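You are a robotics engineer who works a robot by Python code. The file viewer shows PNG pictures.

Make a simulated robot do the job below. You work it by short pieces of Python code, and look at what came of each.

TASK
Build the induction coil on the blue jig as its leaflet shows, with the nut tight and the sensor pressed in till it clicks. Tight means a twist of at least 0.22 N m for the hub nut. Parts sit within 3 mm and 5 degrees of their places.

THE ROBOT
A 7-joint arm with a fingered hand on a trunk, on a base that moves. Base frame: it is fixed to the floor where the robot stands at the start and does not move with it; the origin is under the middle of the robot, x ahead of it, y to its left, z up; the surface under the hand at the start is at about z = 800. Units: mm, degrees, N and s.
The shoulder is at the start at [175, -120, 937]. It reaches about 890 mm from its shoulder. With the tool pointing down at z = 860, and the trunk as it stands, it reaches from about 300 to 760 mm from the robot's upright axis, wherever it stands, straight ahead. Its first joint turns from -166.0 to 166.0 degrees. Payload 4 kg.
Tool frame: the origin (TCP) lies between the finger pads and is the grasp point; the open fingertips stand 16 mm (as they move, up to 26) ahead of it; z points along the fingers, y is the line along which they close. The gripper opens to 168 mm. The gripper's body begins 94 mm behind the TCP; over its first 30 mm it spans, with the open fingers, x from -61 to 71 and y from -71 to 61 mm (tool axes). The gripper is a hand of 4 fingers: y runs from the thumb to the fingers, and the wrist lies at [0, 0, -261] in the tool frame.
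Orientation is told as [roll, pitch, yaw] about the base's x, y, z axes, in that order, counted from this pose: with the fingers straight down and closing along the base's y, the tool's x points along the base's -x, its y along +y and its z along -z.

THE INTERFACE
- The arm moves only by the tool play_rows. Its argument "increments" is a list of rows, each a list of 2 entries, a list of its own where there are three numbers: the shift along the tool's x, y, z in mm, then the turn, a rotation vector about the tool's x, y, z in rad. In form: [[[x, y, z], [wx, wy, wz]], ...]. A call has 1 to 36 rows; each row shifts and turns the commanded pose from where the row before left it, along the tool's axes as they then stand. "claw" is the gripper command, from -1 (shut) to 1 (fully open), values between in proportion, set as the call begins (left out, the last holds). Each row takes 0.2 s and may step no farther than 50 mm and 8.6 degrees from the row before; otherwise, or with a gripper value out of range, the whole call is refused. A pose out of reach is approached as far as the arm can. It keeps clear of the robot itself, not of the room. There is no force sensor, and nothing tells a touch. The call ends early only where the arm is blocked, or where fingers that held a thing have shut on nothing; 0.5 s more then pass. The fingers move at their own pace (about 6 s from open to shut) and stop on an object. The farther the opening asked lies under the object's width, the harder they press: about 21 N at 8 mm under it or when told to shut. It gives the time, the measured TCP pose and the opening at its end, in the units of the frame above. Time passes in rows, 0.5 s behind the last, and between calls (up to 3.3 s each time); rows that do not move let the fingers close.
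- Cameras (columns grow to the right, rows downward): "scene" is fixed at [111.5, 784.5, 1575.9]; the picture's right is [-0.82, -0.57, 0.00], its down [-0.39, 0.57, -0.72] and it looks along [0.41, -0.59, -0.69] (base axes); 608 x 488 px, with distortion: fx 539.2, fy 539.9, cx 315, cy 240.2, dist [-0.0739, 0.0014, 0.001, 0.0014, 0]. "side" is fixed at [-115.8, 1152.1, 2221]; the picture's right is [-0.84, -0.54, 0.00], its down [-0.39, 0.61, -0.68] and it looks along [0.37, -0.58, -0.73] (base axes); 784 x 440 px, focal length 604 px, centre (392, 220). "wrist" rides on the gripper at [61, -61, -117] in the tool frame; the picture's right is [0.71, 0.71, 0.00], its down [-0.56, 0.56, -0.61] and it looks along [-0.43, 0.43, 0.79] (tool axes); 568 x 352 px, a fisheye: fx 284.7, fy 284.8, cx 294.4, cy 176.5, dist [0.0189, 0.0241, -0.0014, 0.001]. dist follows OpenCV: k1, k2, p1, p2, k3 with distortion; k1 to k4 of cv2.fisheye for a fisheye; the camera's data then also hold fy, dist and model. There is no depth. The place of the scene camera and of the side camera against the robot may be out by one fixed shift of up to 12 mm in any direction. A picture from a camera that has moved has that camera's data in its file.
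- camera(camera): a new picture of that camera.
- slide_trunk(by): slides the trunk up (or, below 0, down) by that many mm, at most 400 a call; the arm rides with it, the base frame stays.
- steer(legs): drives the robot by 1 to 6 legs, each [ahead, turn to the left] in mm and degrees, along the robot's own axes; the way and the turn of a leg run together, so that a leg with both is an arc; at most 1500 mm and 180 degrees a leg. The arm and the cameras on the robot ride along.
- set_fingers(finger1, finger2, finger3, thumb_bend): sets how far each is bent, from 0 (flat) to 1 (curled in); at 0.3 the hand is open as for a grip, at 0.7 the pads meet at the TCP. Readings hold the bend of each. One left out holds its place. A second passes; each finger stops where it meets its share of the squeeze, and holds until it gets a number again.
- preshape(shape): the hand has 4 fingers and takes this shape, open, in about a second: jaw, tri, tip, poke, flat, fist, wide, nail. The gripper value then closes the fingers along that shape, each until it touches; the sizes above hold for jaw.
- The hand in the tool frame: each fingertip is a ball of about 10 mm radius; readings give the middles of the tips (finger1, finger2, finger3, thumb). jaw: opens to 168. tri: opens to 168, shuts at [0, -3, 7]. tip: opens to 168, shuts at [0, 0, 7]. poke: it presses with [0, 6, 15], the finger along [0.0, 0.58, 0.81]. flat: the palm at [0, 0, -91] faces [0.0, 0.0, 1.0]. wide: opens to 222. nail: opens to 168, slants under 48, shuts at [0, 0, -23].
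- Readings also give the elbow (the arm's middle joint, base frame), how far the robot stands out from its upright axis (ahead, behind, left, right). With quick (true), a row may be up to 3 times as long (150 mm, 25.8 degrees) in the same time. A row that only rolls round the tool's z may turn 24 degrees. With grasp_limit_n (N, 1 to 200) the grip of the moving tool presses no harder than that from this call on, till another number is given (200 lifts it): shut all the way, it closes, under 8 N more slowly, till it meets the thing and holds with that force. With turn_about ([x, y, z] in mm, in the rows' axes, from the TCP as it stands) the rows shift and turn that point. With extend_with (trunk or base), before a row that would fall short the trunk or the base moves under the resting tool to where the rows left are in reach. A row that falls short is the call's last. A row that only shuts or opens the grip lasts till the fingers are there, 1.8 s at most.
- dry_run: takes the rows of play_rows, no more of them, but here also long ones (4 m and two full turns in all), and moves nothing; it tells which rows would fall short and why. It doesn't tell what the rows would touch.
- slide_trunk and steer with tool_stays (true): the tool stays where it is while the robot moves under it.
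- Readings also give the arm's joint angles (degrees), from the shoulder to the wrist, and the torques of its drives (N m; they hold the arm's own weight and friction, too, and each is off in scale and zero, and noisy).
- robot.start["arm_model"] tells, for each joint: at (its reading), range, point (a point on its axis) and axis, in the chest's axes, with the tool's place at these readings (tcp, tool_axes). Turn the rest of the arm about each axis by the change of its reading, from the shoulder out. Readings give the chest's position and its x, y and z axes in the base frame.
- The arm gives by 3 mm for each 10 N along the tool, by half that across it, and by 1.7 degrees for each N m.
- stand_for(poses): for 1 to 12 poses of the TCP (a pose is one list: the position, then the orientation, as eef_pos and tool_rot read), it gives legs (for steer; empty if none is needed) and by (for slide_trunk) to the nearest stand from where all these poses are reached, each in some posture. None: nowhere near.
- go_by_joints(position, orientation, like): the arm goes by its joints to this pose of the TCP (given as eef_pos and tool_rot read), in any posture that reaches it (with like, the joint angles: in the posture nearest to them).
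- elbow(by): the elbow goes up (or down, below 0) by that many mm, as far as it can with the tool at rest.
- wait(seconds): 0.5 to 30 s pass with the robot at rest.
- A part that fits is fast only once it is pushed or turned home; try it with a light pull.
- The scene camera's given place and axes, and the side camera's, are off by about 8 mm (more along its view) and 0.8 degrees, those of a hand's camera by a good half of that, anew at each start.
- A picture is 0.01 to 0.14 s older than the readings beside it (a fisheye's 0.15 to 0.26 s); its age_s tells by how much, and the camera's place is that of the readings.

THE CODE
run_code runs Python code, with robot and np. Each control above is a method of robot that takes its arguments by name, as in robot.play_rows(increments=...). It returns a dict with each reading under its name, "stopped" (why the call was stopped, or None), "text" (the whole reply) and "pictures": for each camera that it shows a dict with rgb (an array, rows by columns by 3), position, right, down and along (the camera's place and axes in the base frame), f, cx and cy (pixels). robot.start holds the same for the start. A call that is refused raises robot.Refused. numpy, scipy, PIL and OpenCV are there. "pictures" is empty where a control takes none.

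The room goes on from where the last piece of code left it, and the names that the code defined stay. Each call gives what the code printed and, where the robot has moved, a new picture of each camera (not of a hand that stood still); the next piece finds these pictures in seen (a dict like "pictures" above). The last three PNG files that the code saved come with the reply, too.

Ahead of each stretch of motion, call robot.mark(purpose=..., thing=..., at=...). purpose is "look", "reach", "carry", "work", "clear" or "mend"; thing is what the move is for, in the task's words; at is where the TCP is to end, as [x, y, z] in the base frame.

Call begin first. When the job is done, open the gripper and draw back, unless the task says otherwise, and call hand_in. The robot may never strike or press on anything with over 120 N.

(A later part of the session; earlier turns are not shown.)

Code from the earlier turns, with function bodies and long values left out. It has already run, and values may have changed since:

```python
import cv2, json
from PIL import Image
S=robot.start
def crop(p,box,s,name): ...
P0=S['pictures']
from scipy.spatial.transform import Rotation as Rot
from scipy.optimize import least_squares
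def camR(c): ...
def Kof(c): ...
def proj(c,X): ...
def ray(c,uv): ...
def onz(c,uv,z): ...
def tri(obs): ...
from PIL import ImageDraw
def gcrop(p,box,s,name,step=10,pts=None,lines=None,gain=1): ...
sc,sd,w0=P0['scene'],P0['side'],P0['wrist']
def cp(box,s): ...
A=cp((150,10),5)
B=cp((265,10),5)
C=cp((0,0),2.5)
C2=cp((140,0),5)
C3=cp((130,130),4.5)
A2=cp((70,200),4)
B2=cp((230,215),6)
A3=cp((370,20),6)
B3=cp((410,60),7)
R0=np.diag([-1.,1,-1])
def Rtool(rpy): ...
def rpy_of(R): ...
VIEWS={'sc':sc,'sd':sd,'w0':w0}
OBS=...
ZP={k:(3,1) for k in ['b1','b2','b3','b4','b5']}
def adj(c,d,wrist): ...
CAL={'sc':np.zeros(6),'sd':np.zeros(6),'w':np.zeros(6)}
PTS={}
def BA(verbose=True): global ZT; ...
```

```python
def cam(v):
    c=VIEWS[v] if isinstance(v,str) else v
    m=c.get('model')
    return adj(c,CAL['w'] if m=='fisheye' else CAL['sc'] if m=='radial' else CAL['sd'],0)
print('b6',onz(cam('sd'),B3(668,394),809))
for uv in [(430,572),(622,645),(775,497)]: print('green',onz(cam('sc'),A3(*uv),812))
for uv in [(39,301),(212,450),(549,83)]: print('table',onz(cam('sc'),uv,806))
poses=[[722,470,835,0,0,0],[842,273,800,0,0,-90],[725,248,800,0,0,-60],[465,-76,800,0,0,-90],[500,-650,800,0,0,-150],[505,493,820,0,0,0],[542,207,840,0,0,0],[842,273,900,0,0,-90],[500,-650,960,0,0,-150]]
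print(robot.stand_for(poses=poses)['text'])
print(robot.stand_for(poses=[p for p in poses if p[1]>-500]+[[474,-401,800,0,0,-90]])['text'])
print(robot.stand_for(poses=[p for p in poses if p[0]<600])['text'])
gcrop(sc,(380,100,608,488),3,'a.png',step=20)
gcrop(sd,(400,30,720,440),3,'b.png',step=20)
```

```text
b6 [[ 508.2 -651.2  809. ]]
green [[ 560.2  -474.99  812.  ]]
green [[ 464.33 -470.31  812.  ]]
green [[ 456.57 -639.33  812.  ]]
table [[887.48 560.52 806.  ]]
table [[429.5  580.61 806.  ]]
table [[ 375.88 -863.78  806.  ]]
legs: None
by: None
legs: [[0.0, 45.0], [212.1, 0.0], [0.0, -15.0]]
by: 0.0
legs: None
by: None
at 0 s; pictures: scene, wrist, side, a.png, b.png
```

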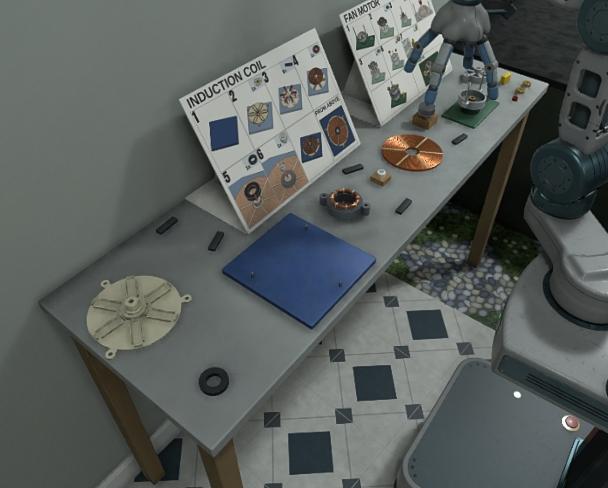

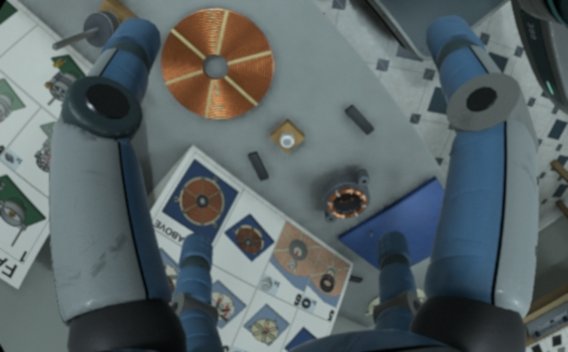

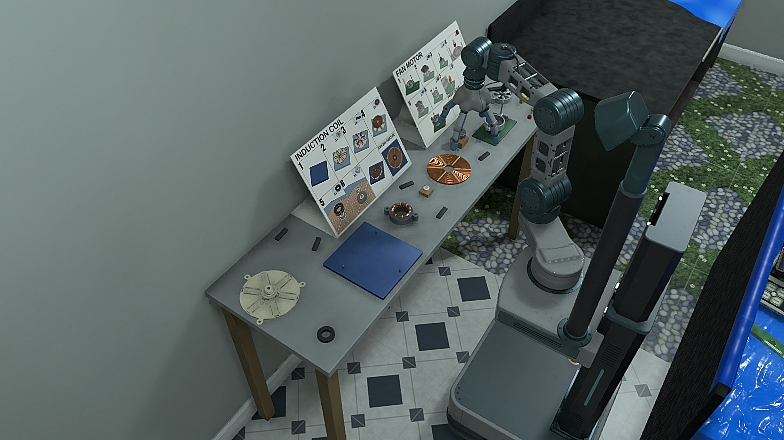

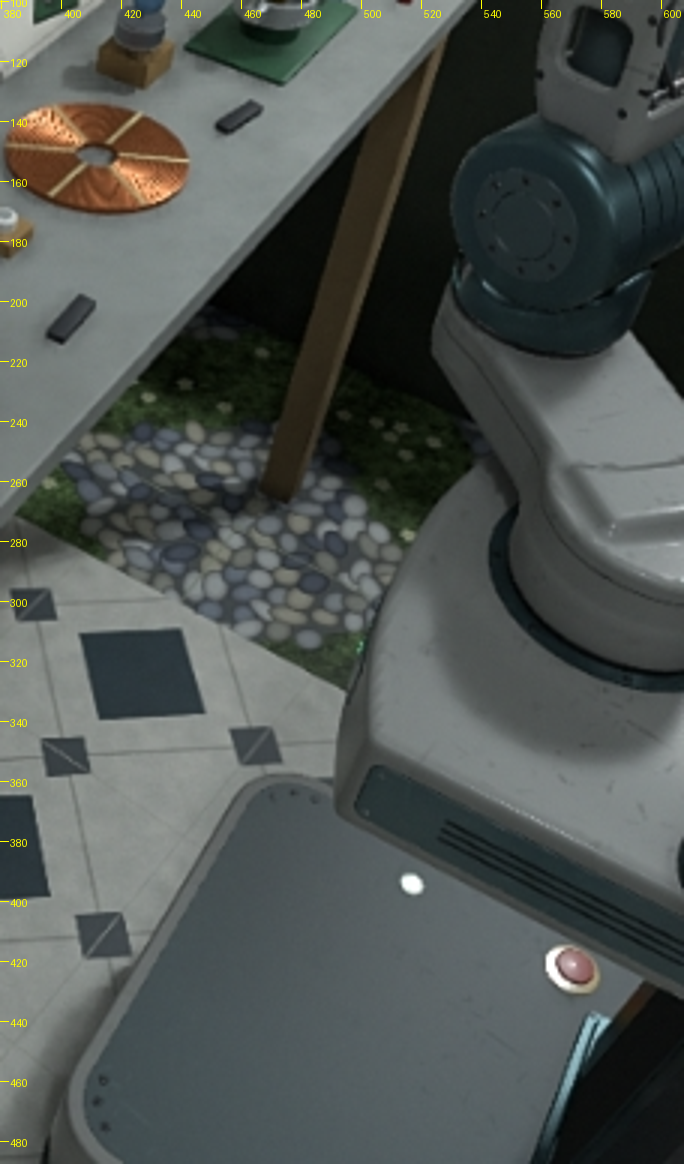

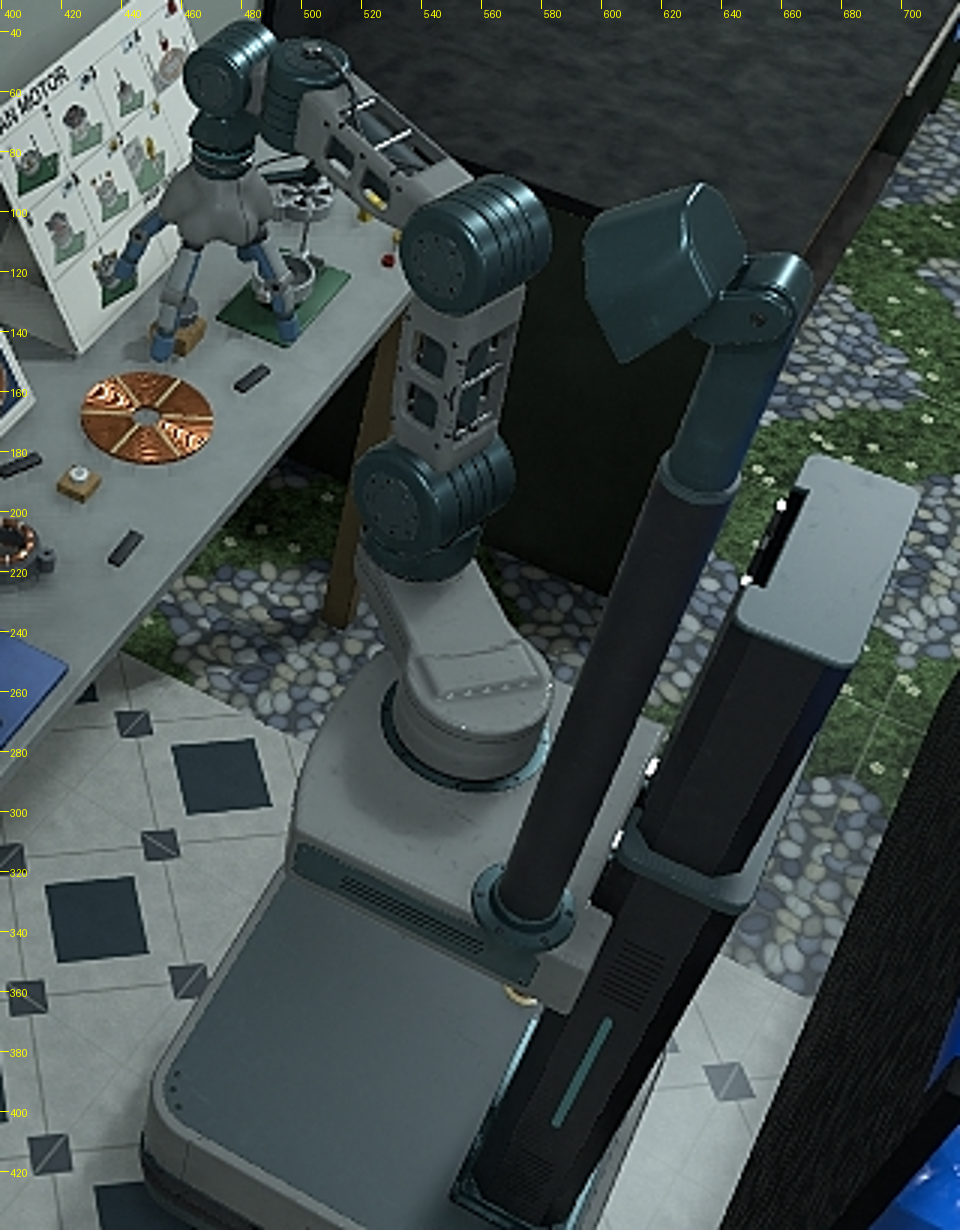

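```python
ST=dict(S)
CMD={'p':np.array(S['eef_pos'],float),'R':Rtool(S['tool_rot'])}
def asR(o):
    if np.ndim(o)==0: return Rtool([0,0,o])
    if np.ndim(o)==1: return Rtool(o)
    return np.array(o)
def rows_from(poses,p=None,R=None):
    p=CMD['p'] if p is None else p; R=CMD['R'] if R is None else R; rows=[]
    for q,Q in poses:
        q=np.array(q,float); Q=asR(Q)
        rows.append([[float(v) for v in R.T@(q-p)],[float(v) for v in Rot.from_matrix(R.T@Q).as_rotvec()]]); p,R=q,Q
    return rows
def rel(p,stand):
    x,y,h=stand; c,s=np.cos(np.radians(h)),np.sin(np.radians(h)); d=np.array(p[:2])-[x,y]
    return [c*d[0]+s*d[1],-s*d[0]+c*d[1],p[2]]
for stand in [(180,0,0),(190,-16,-10)]:
  print(stand)
  for n,p,yaw in [('car',[722,470,835],0),('b1',[842,273,800],-90),('b4',[465,-76,800],-90),('b6',[508,-651,800],-170),('jig',[542,207,820],0)]:
    q=rel(p,stand)
    r=robot.dry_run(increments=rows_from([([q[0],q[1],930],yaw),(q,yaw)]))
    print(n,r['text'][:300].replace('\n',' | '))
print(onz(cam('sd'),cp((400,30),3)(292,835),835),onz(cam('sd'),cp((400,30),3)(320,730),835),onz(cam('sd'),cp((400,30),3)(470,715),835))
```

```text
(180, 0, 0)
car every row is in reach | fingertips at the last pose, as now bent (base frame): [[449.0, 470.0, 827.0], [542.0, 563.0, 827.0], [635.0, 470.0, 827.0], [542.0, 377.0, 827.0]]
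b1 every row is in reach | fingertips at the last pose, as now bent (base frame): [[662.0, 366.0, 792.0], [755.0, 273.0, 792.0], [662.0, 180.0, 792.0], [569.0, 273.0, 792.0]]
b4 would fall short: row 2 (row 2: the arm would meet the robot's body; short by 69.0 mm and 0.0 degrees; the last pose is in reach with the trunk moved by 50.0 mm; with extend_with the robot looks for a place from which the rows are in reach) | fingertips at the last pose, as now bent (base frame): [[28
b6 would fall short: row 1 (row 1: the arm can't take that pose from this posture; short by 18.0 mm and 6.0 degrees; another posture of the arm reaches the last pose; with extend_with the robot looks for a place from which the rows are in reach) | fingertips at the last pose, as now bent (base frame): [[
jig every row is in reach | fingertips at the last pose, as now bent (base frame): [[269.0, 207.0, 812.0], [362.0, 300.0, 812.0], [455.0, 207.0, 812.0], [362.0, 114.0, 812.0]]
(190, -16, -10)
car every row is in reach | fingertips at the last pose, as now bent (base frame): [[346.0, 571.0, 827.0], [439.0, 664.0, 827.0], [532.0, 571.0, 827.0], [439.0, 478.0, 827.0]]
b1 every row is in reach | fingertips at the last pose, as now bent (base frame): [[592.0, 490.0, 792.0], [685.0, 397.0, 792.0], [592.0, 304.0, 792.0], [499.0, 397.0, 792.0]]
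b4 would fall short: row 2 (row 2: the arm would meet the robot's body; short by 70.0 mm and 0.0 degrees; the last pose is in reach with the trunk moved by 50.0 mm; with extend_with the robot looks for a place from which the rows are in reach) | fingertips at the last pose, as now bent (base frame): [[28
b6 every row is in reach | fingertips at the last pose, as now bent (base frame): [[515.0, -554.0, 792.0], [440.0, -662.0, 792.0], [332.0, -587.0, 792.0], [407.0, -479.0, 792.0]]
jig every row is in reach | fingertips at the last pose, as now bent (base frame): [[215.0, 280.0, 812.0], [308.0, 373.0, 812.0], [401.0, 280.0, 812.0], [308.0, 187.0, 812.0]]
[[144.67 184.4  835.  ]] [[175.13  58.85 835.  ]] [[ 59.76 -36.22 835.  ]]
at 0 s; pictures: scene, wrist, side
```

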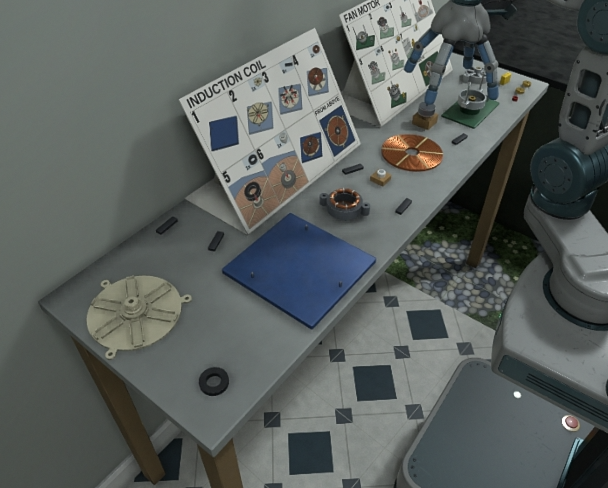

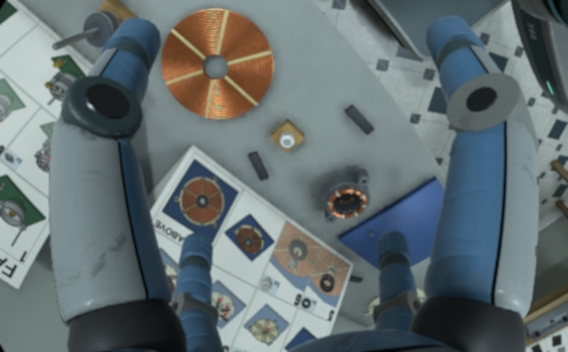

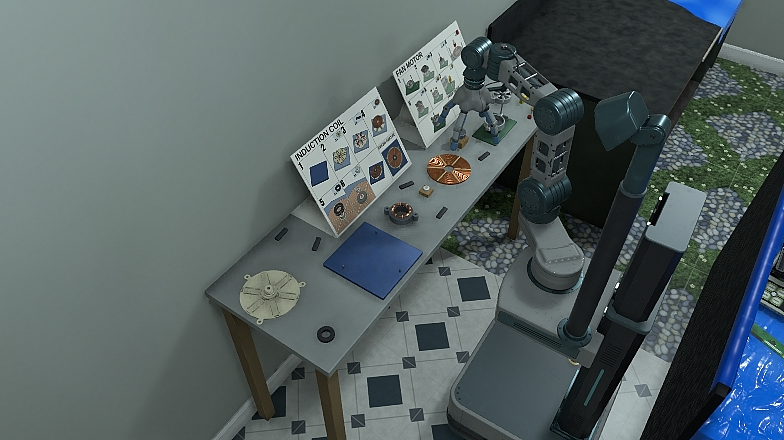

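```python
LOG=[]
def upd(r,name=None):
    global ST
    ST=r
    if name and 'wrist' in r.get('pictures',{}):
        VIEWS[name]=dict(r['pictures']['wrist']); VIEWS[name]['st']={k:v for k,v in r.items() if k!='pictures'}
    print('t',r['time_s'],'stopped',r['stopped'],'pos',r['eef_pos'],'rot',r['tool_rot'],'gap',r['finger_gap'],'| cmd',CMD['p'],rpy_of(CMD['R']))
    print('  tips',r['fingertips'],'bend',r['bend']); print('  q',r['joint angles'],'tau',r['joint torques'],'chest',r['chest position'],r['robot x, y, heading'])
    LOG.append({k:v for k,v in r.items() if k!='pictures'})
    return r
def sync(): CMD['p']=np.array(ST['eef_pos'],float); CMD['R']=Rtool(ST['tool_rot'])
def snap(name):
    r=robot.camera(camera='wrist'); VIEWS[name]=dict(r['pictures']['wrist']); VIEWS[name]['st']={k:v for k,v in (r if 'eef_pos' in r else ST).items() if k!='pictures'}
    return VIEWS[name]
def six(w):
    w=list(w); return np.array(w[:3]+[0,0,w[3]] if len(w)==4 else w,float)
def path(wps,v=42,acc=14,rnd=50,vend=None):
    W=[six(w) for w in wps]
    o=rpy_of(CMD['R']); o[2]+=360*round((YAW[0]-o[2])/360)
    W=np.array([np.r_[CMD['p'],o]]+W)
    def dist(a,b): d=b-a; return np.maximum(np.linalg.norm(d[...,:3],axis=-1),np.linalg.norm(d[...,3:],axis=-1)*5.6)
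    pts=[W[0]]
    for i in range(1,len(W)-1):
        la,lb=dist(W[i-1],W[i]),dist(W[i],W[i+1]); rr=rnd[i-1] if np.ndim(rnd) else rnd
        a=W[i]+(W[i-1]-W[i])*min(.5,rr/max(la,1e-6)); b=W[i]+(W[i+1]-W[i])*min(.5,rr/max(lb,1e-6))
        for t in np.linspace(0,1,15): pts.append((1-t)**2*a+2*t*(1-t)*W[i]+t*t*b)
    pts.append(W[-1]); pts=np.array(pts)
    s=np.r_[0,np.cumsum(dist(pts[:-1],pts[1:])+1e-9)]; L=s[-1]; dec=vend or acc
    n=1
    while True:
        k=np.arange(n); st=np.minimum(v,np.minimum(acc*(k+.7),dec*(n-k-.4)))
        if st.sum()>=L: break
        n+=1
    ss=np.cumsum(st)*L/st.sum()
    Q=np.array([np.interp(ss,s,pts[:,j]) for j in range(6)]).T
    return [(q[:3],q[3:]) for q in Q]
YAW=[0.]
def play(poses,**kw):
    for i in range(0,len(poses),36):
        ch=poses[i:i+36]
        r=robot.play_rows(increments=rows_from(ch),**kw)
        CMD['p']=np.array(ch[-1][0],float); CMD['R']=asR(ch[-1][1])
        if np.ndim(ch[-1][1])==1: YAW[0]=ch[-1][1][2]
        upd(r)
        if r['stopped']: print(r['text']); sync(); break
    return r
def go(wps,v=42,acc=14,rnd=50,vend=None,**kw): return play(path(wps,v,acc,rnd,vend),**kw)
def dry(wps,**kw):
    P=path(wps,**kw); k=max(1,-(-len(P)//35)); P=P[k-1::k]+[P[-1]]
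    print(len(P),robot.dry_run(increments=rows_from(P))['text'][:600])
def hold(n=1,**kw): return upd(robot.play_rows(increments=[[[0,0,0],[0,0,0]]]*n,**kw))
def claw(g,full=168.): return float(np.clip(2*g/full-1,-1,1))
robot.mark(purpose='reach',thing='coil carrier',at=[628,-245,1057])
r=upd(robot.steer(legs=[[180,-4]])); sync(); YAW[0]=r['tool_rot'][2]
print(r['text'])
r=robot.camera(camera='wrist'); print(r['text'], r.keys())
w1=snap('w1')
gcrop(w1,(0,0,568,352),2.5,'c.png',step=20)
```

```text
t 1.6 stopped None pos [632.1, -243.7, 1056.6] rot [-0.1, 0.0, -3.9] gap 167.9 | cmd [ 464.7 -207.1 1057.2] [0. 0. 0.]
  tips [[92.8, 0.5, 7.8], [0.1, 93.0, 6.5], [-92.3, -0.4, 6.9], [0.0, -93.0, 7.0]] bend [0.3, 0.3, 0.3, 0.3]
  q [46.3, -25.9, -3.9, 93.8, -14.5, 90.1, -95.8] tau [1.43, 0.11, -10.4, -6.37, -0.12, -0.2, 0.02] chest [183.1, -5.6, 1017.1] [184.8, -6.3, -3.8]
time_s: 1.6
eef_pos: [632.1, -243.7, 1056.6]
tool_rot: [-0.1, 0.0, -3.9]
finger_gap: 167.9
shape: jaw
bend: [0.3, 0.3, 0.3, 0.3]
fingertips: [[92.8, 0.5, 7.8], [0.1, 93.0, 6.5], [-92.3, -0.4, 6.9], [0.0, -93.0, 7.0]]
joint angles: [46.3, -25.9, -3.9, 93.8, -14.5, 90.1, -95.8]
joint torques: [1.43, 0.11, -10.4, -6.37, -0.12, -0.2, 0.02]
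elbow: [366.1, -146.5, 1280.5]
trunk travel left (down, up): [-501.0, 89.0]
robot x, y, heading: [184.8, -6.3, -3.8]
stands out: [569.0, 255.0, 267.0, 313.0]
chest position: [183.1, -5.6, 1017.1]
chest axes: [[0.9977, -0.0676, 0.0006], [0.0676, 0.9977, 0.0], [-0.0006, 0.0001, 1.0]]
taken dict_keys(['stopped', 'text', 'taken', 'pictures'])
at 2 s; pictures: scene, wrist, side, c.png
```

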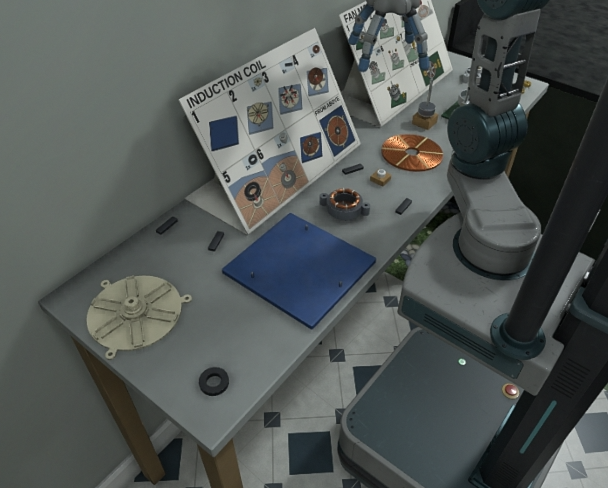

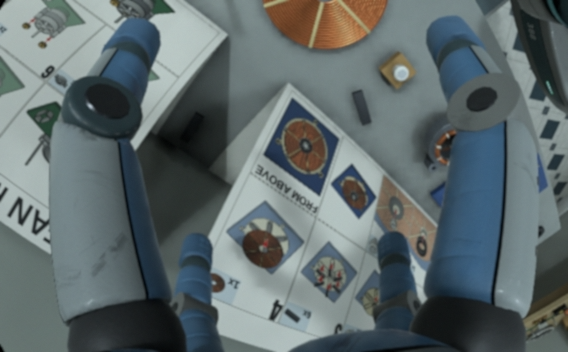

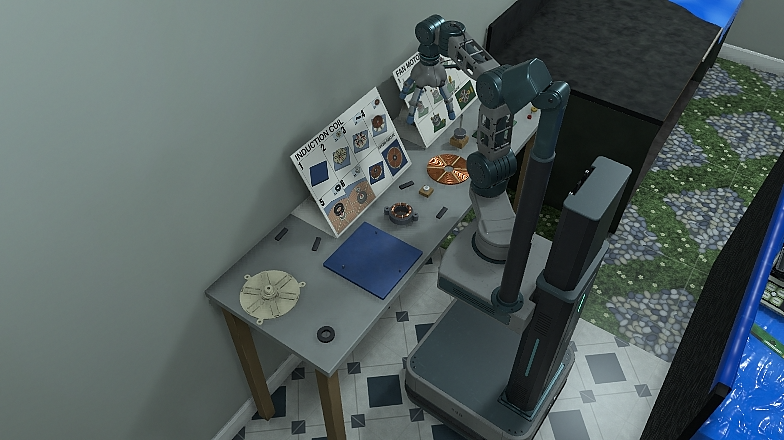

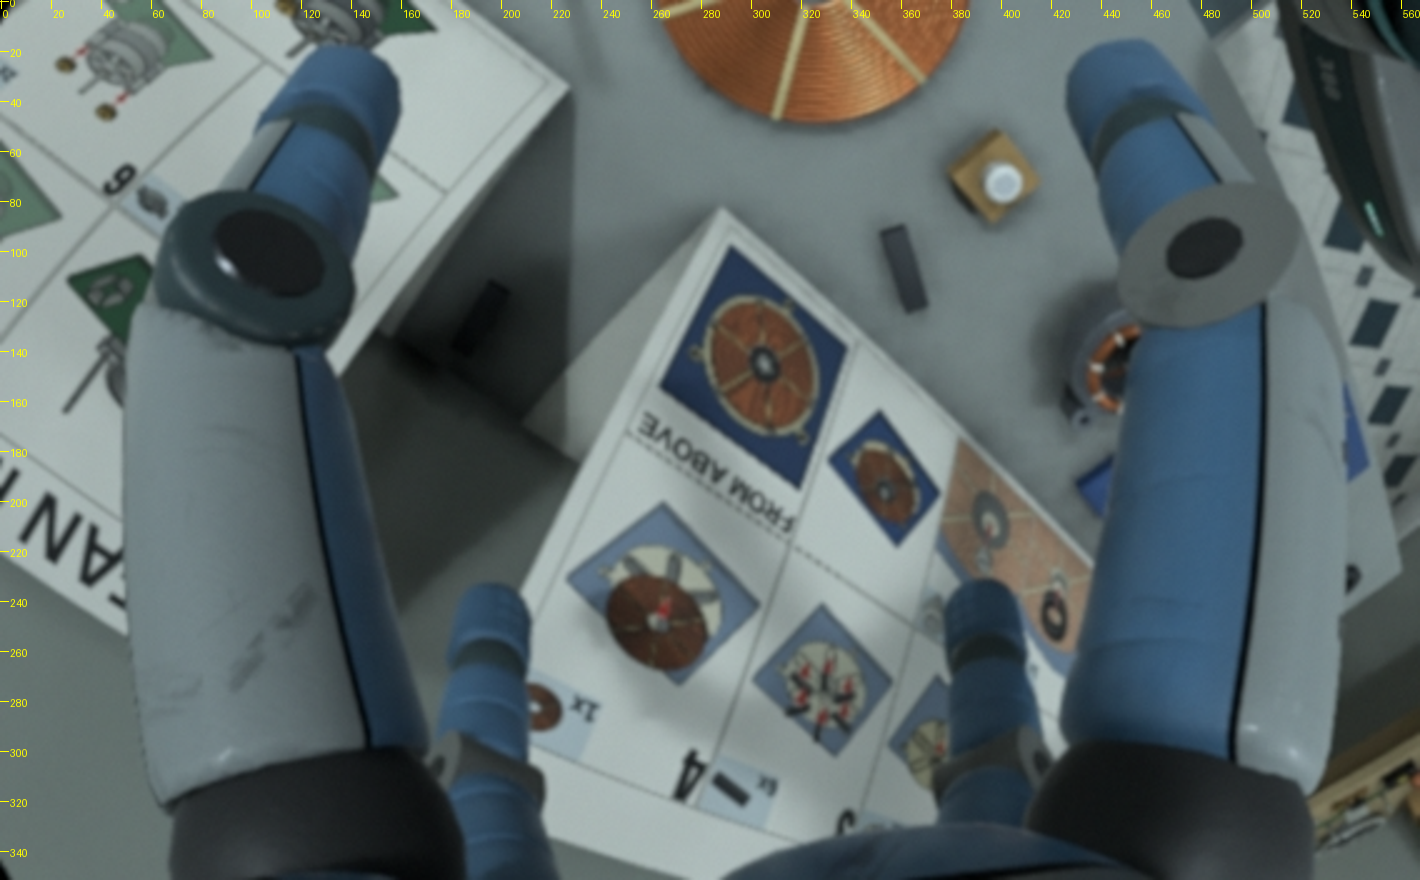

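```python
VIEWS['sc1']=seen['scene'];VIEWS['sd1']=seen['side']
def avg(camname,n=8):
    ps=[robot.camera(camera=camname)['pictures'][camname] for i in range(n)]
    c=dict(ps[0]); c['rgb']=np.mean([p['rgb'].astype(float) for p in ps],0).round().astype(np.uint8)
    print(np.std([p['rgb'].astype(float) for p in ps],0).mean(), np.std([p['position'] for p in ps],0))
    return c
wa=avg('wrist')
def gam(p,g=.5):
    return (255*(p['rgb']/255.)**g).astype(np.uint8)
gcrop(gam(wa),(120,10,320,210),6,'a.png')
gcrop(VIEWS['sd1'],(370,60,560,200),7,'b.png')
gcrop(wa,(200,70,420,340),4.5,'c.png')
print(onz(cam('w1'),[(192,127),(198,113),(185,140),(228,35),(289,82),(209,169),(152,133),(231,185)],809))
```

```text
2.5362952303530664 [0. 0. 0.]
[[ 808.1  -290.11  809.  ]
 [ 782.34 -294.49  809.  ]
 [ 835.2  -287.89  809.  ]
 [ 664.62 -322.97  809.  ]
 [ 664.94 -222.81  809.  ]
 [ 858.07 -229.34  809.  ]
 [ 858.98 -338.19  809.  ]
 [ 862.3  -182.97  809.  ]]
at 2 s; pictures: a.png, b.png, c.png
```

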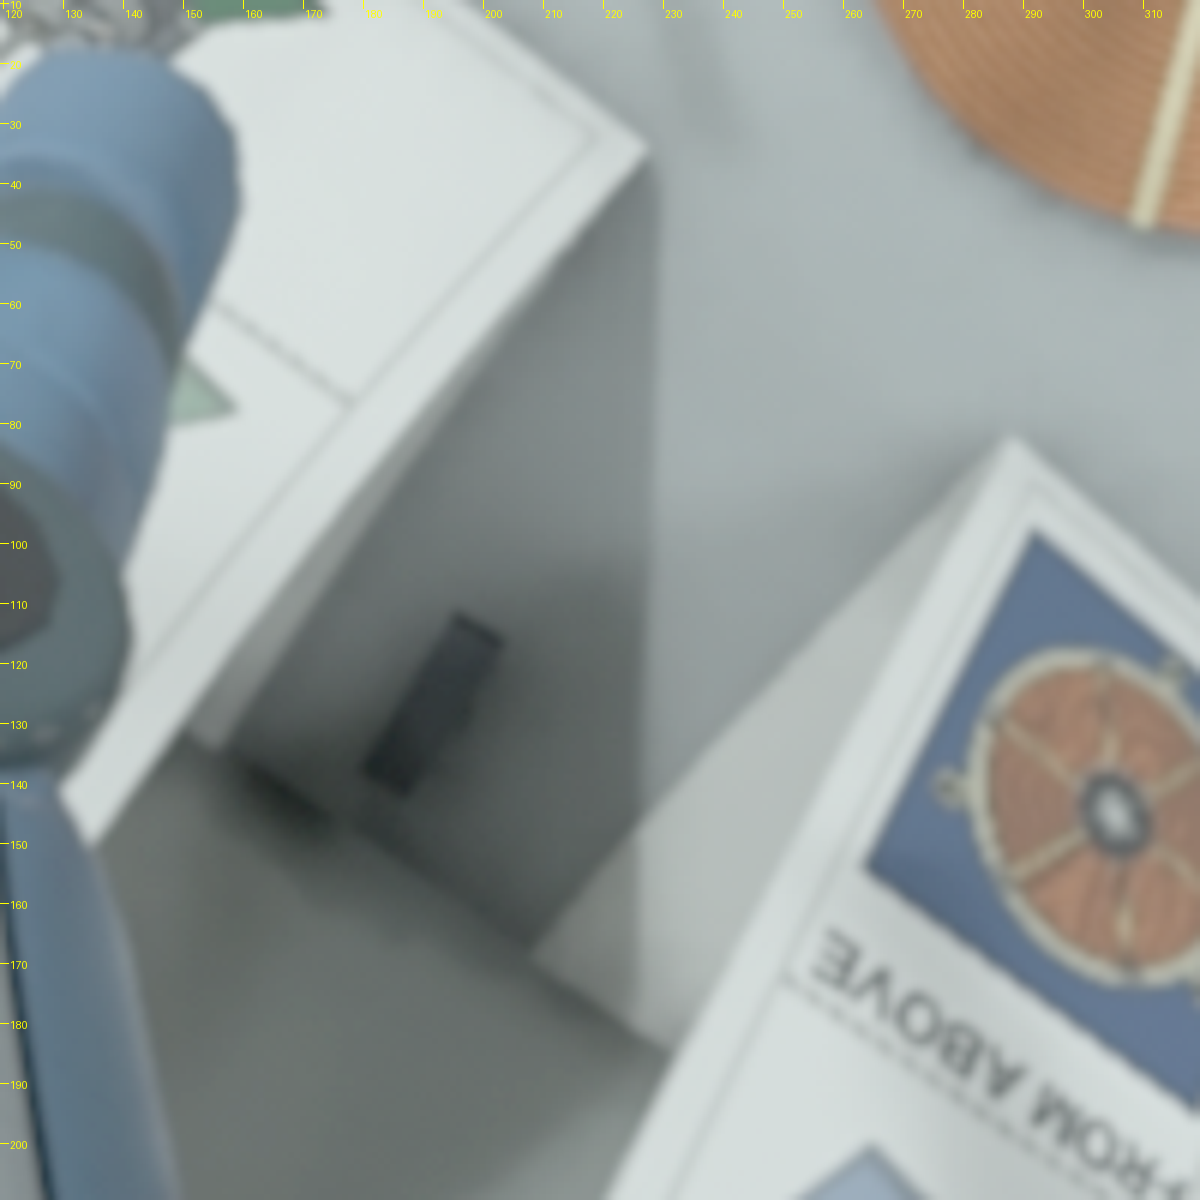

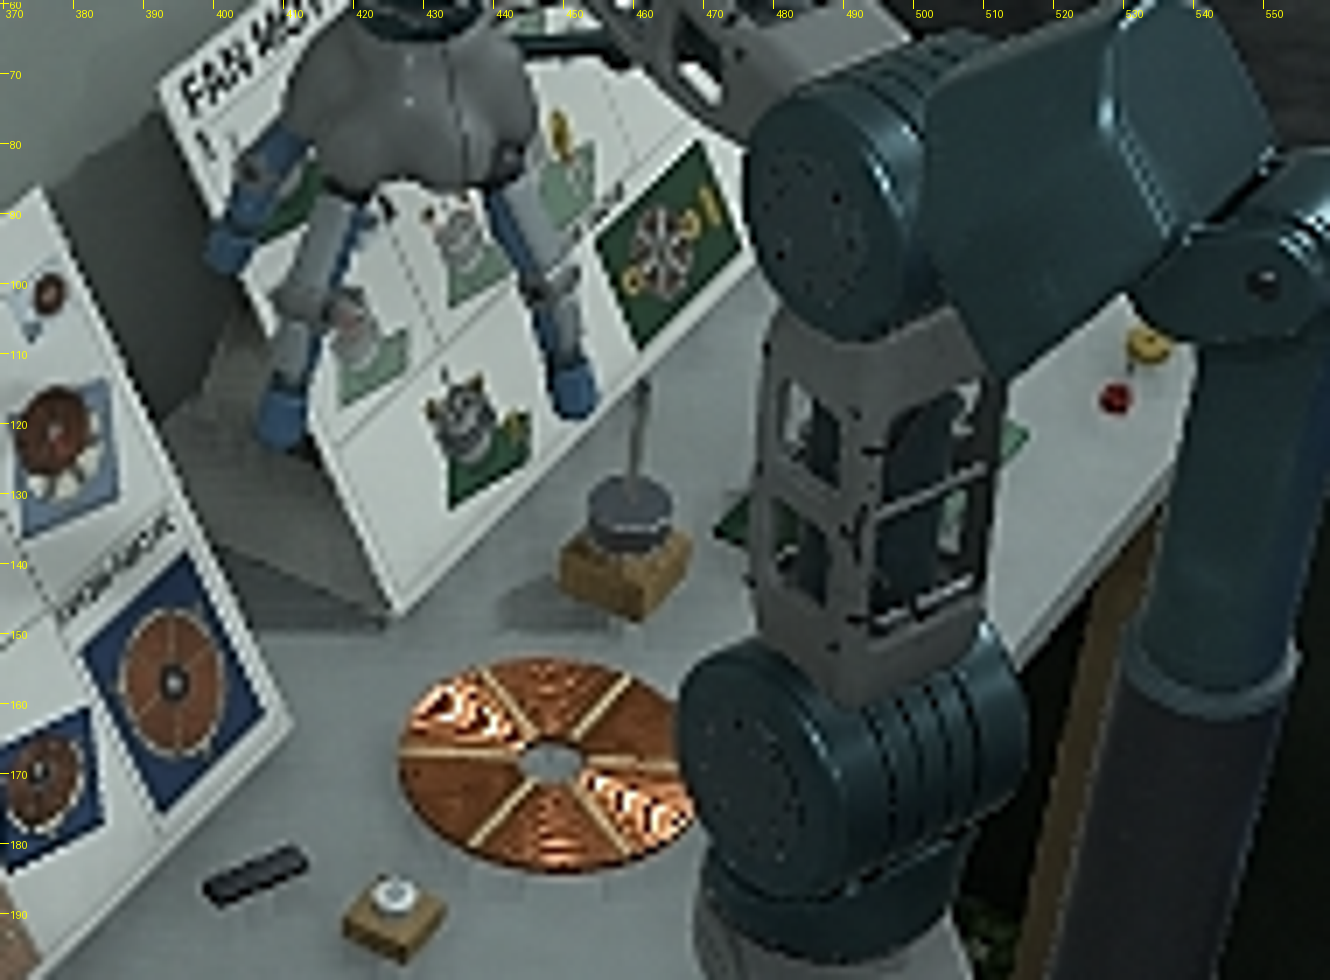

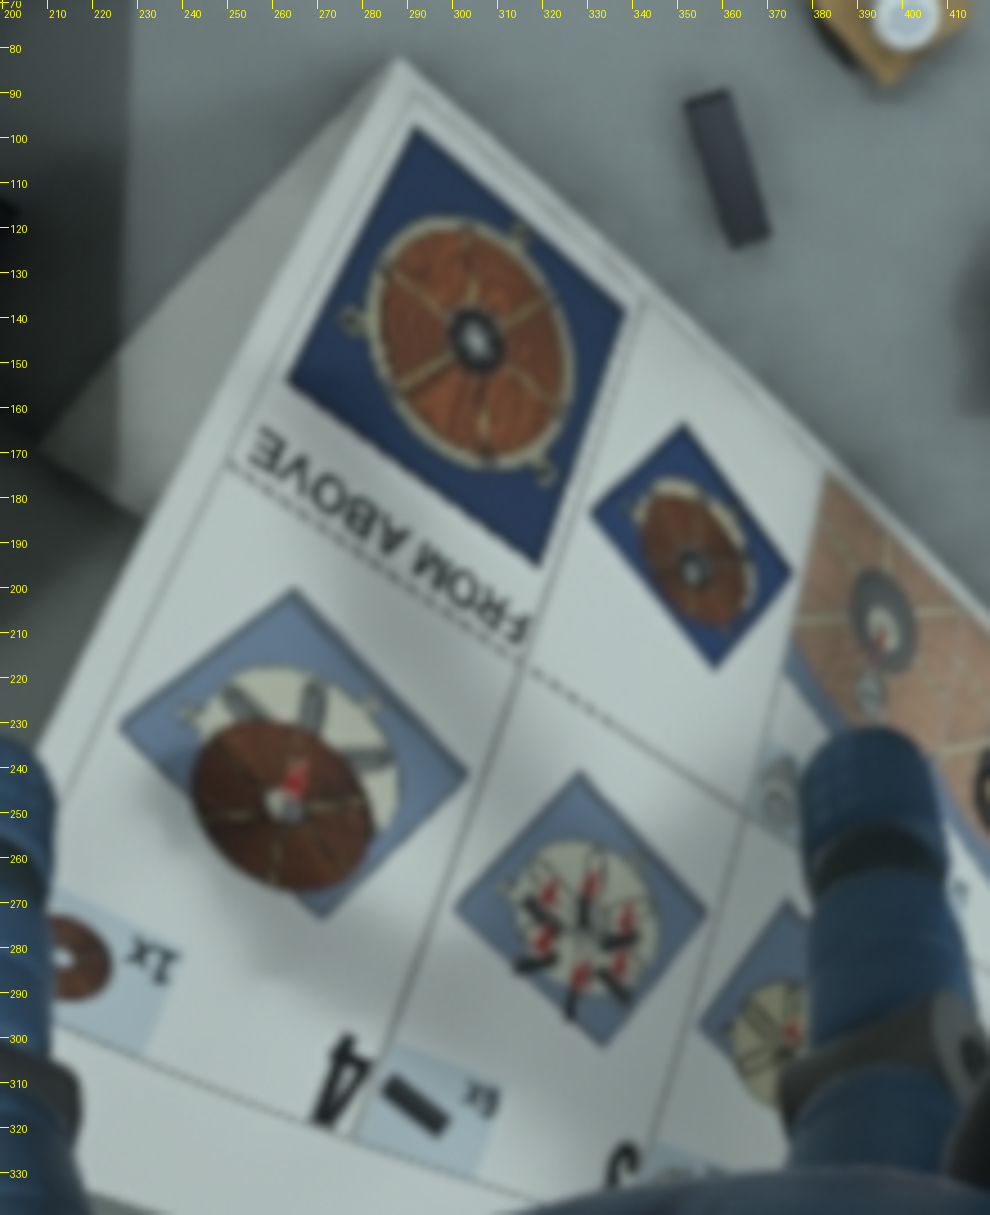

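```python
VIEWS['w1']['rgb']=wa['rgb']
D=cp((200,70),4.5);D2=cp((120,10),6)
def addobs(v,d):
    for n,uv in d.items(): OBS.setdefault(n,{})[v]=tuple(uv)
addobs('w1',{'LBR':D(401,57),'FA_BR':D(415,123),'FA_BL':D(627,313),'FA_TR':D(286,380),'FA_C':D(477,341),'b3':D(727,170),'sens':C(1004,183),'FBL':D2(651,148),'st1':C(1083,417)})
BA(False); print(CAL,ZT)
def wcam(p,o):
    # predicted wrist camera for a TCP pose
    R=asR(o); Rw=Rtool(S['tool_rot']).T@camR(w0); pw=Rtool(S['tool_rot']).T@(w0['position']-np.array(S['eef_pos']))
    c={k:v for k,v in w0.items()}; c['position']=np.array(p)+R@pw; c['right'],c['down'],c['along']=(R@Rw).T
    return cam(c)
for p,y in [([560,200,960],-10),([575,215,960],0),([560,215,950],10),([580,190,980],-20)]:
    print(p,y,proj(wcam(p,y),[PTS[k] for k in ['p1','p2','p3','J1','J2','J3','J4','b2']]).round().tolist())
dry([[570,-60,1010,0],[560,215,950,8]])
```

```text
{'sc': array([ 2.74, -5.43,  3.2 , -0.18,  0.19, -0.91]), 'sd': array([12.94,  2.41, 10.79, -0.11,  0.13,  0.08]), 'w': array([ 1.13,  0.9 ,  3.83, -0.03,  0.11,  0.24])} 810.5554918360783
[560, 200, 960] -10 [[201.0, 59.0], [391.0, -16.0], [341.0, 151.0], [158.0, 94.0], [286.0, -108.0], [460.0, 51.0], [318.0, 190.0], [250.0, 201.0]]
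[575, 215, 960] 0 [[202.0, 19.0], [409.0, -21.0], [329.0, 139.0], [150.0, 51.0], [322.0, -130.0], [462.0, 58.0], [298.0, 178.0], [225.0, 181.0]]
[560, 215, 950] 10 [[197.0, 17.0], [413.0, 12.0], [305.0, 156.0], [138.0, 40.0], [349.0, -114.0], [450.0, 96.0], [269.0, 189.0], [196.0, 181.0]]
[580, 190, 980] -20 [[221.0, 53.0], [387.0, -46.0], [368.0, 122.0], [185.0, 93.0], [273.0, -113.0], [465.0, 8.0], [351.0, 165.0], [286.0, 187.0]]
16 every row is in reach
fingertips at the last pose, as now bent (base frame): [[468.0, 202.0, 943.0], [547.0, 307.0, 944.0], [652.0, 228.0, 943.0], [573.0, 123.0, 943.0]]
at 2 s; pictures: scene, wrist, side
```

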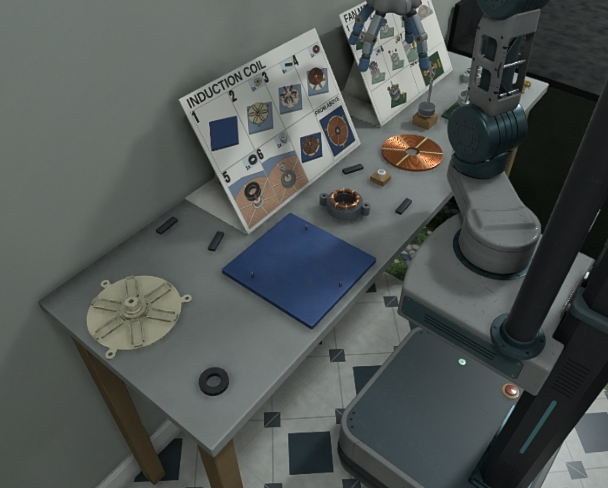

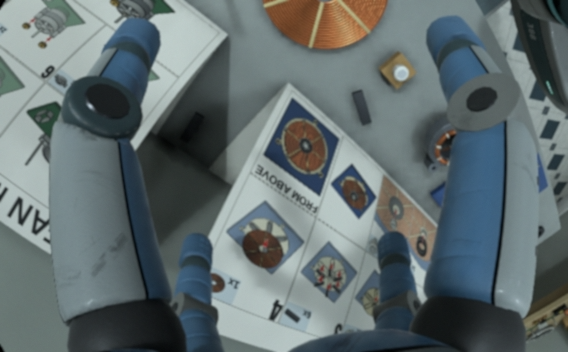

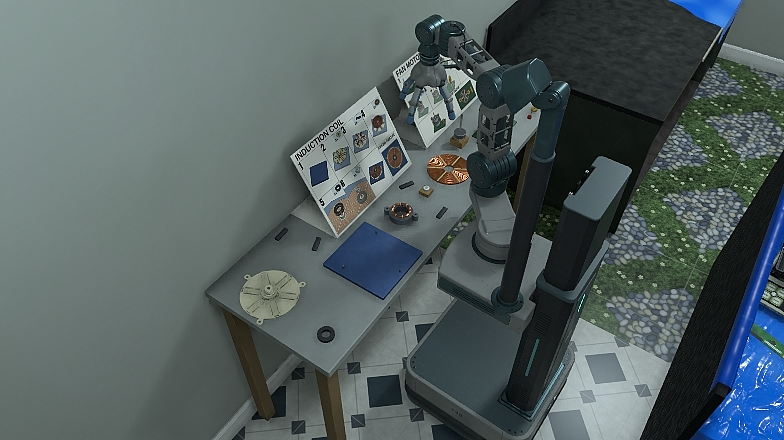

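```python
print(proj(wcam([535,165,945],-10),[PTS[k] for k in ['p1','p2','p3']]))
def snap(name,n=4):
    ps=[robot.camera(camera='wrist')['pictures']['wrist'] for i in range(n)]
    c=dict(ps[-1]); c['rgb']=np.mean([p['rgb'].astype(float) for p in ps],0).round().astype(np.uint8)
    c['st']={k:v for k,v in ST.items() if k!='pictures'}; c['cmd']=(CMD['p'].copy(),CMD['R'].copy()); VIEWS[name]=c
    return c
def ssnap(name,which='scene',n=4):
    ps=[robot.camera(camera=which)['pictures'][which] for i in range(n)]
    c=dict(ps[-1]); c['rgb']=np.mean([p['rgb'].astype(float) for p in ps],0).round().astype(np.uint8)
    c['st']={k:v for k,v in ST.items() if k!='pictures'}; VIEWS[name]=c
    return c
robot.mark(purpose='reach',thing='coil carrier',at=[535,165,945])
go([[560,-60,1000,-6],[535,165,945,-10]],rnd=100)
w2=snap('w2'); s2=ssnap('sc2'); d2=ssnap('sd2','side')
gcrop(w2,(130,0,460,260),4.5,'a.png')
gcrop(s2,(420,40,560,160),8,'b.png')
gcrop(s2,(200,0,440,280),4.5,'c.png')
```

```text
[[217.71 105.73]
 [408.75  37.12]
 [352.15 189.74]]
t 5.4 stopped None pos [536.3, 163.0, 944.6] rot [-0.1, 0.1, -10.0] gap 167.9 | cmd [535. 165. 945.] [  0.   0. -10.]
  tips [[92.8, 0.5, 7.8], [0.1, 93.0, 6.5], [-92.3, -0.4, 6.9], [0.0, -93.0, 7.0]] bend [0.3, 0.3, 0.3, 0.3]
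  q [-2.5, -55.5, -21.2, 132.0, 0.1, 69.2, -25.9] tau [1.58, 0.62, -4.42, -6.69, -0.13, -0.07, -0.03] chest [183.4, -5.6, 1017.3] [184.5, -6.2, -3.7]
at 5 s; pictures: scene, wrist, side, a.png, b.png, c.png
```

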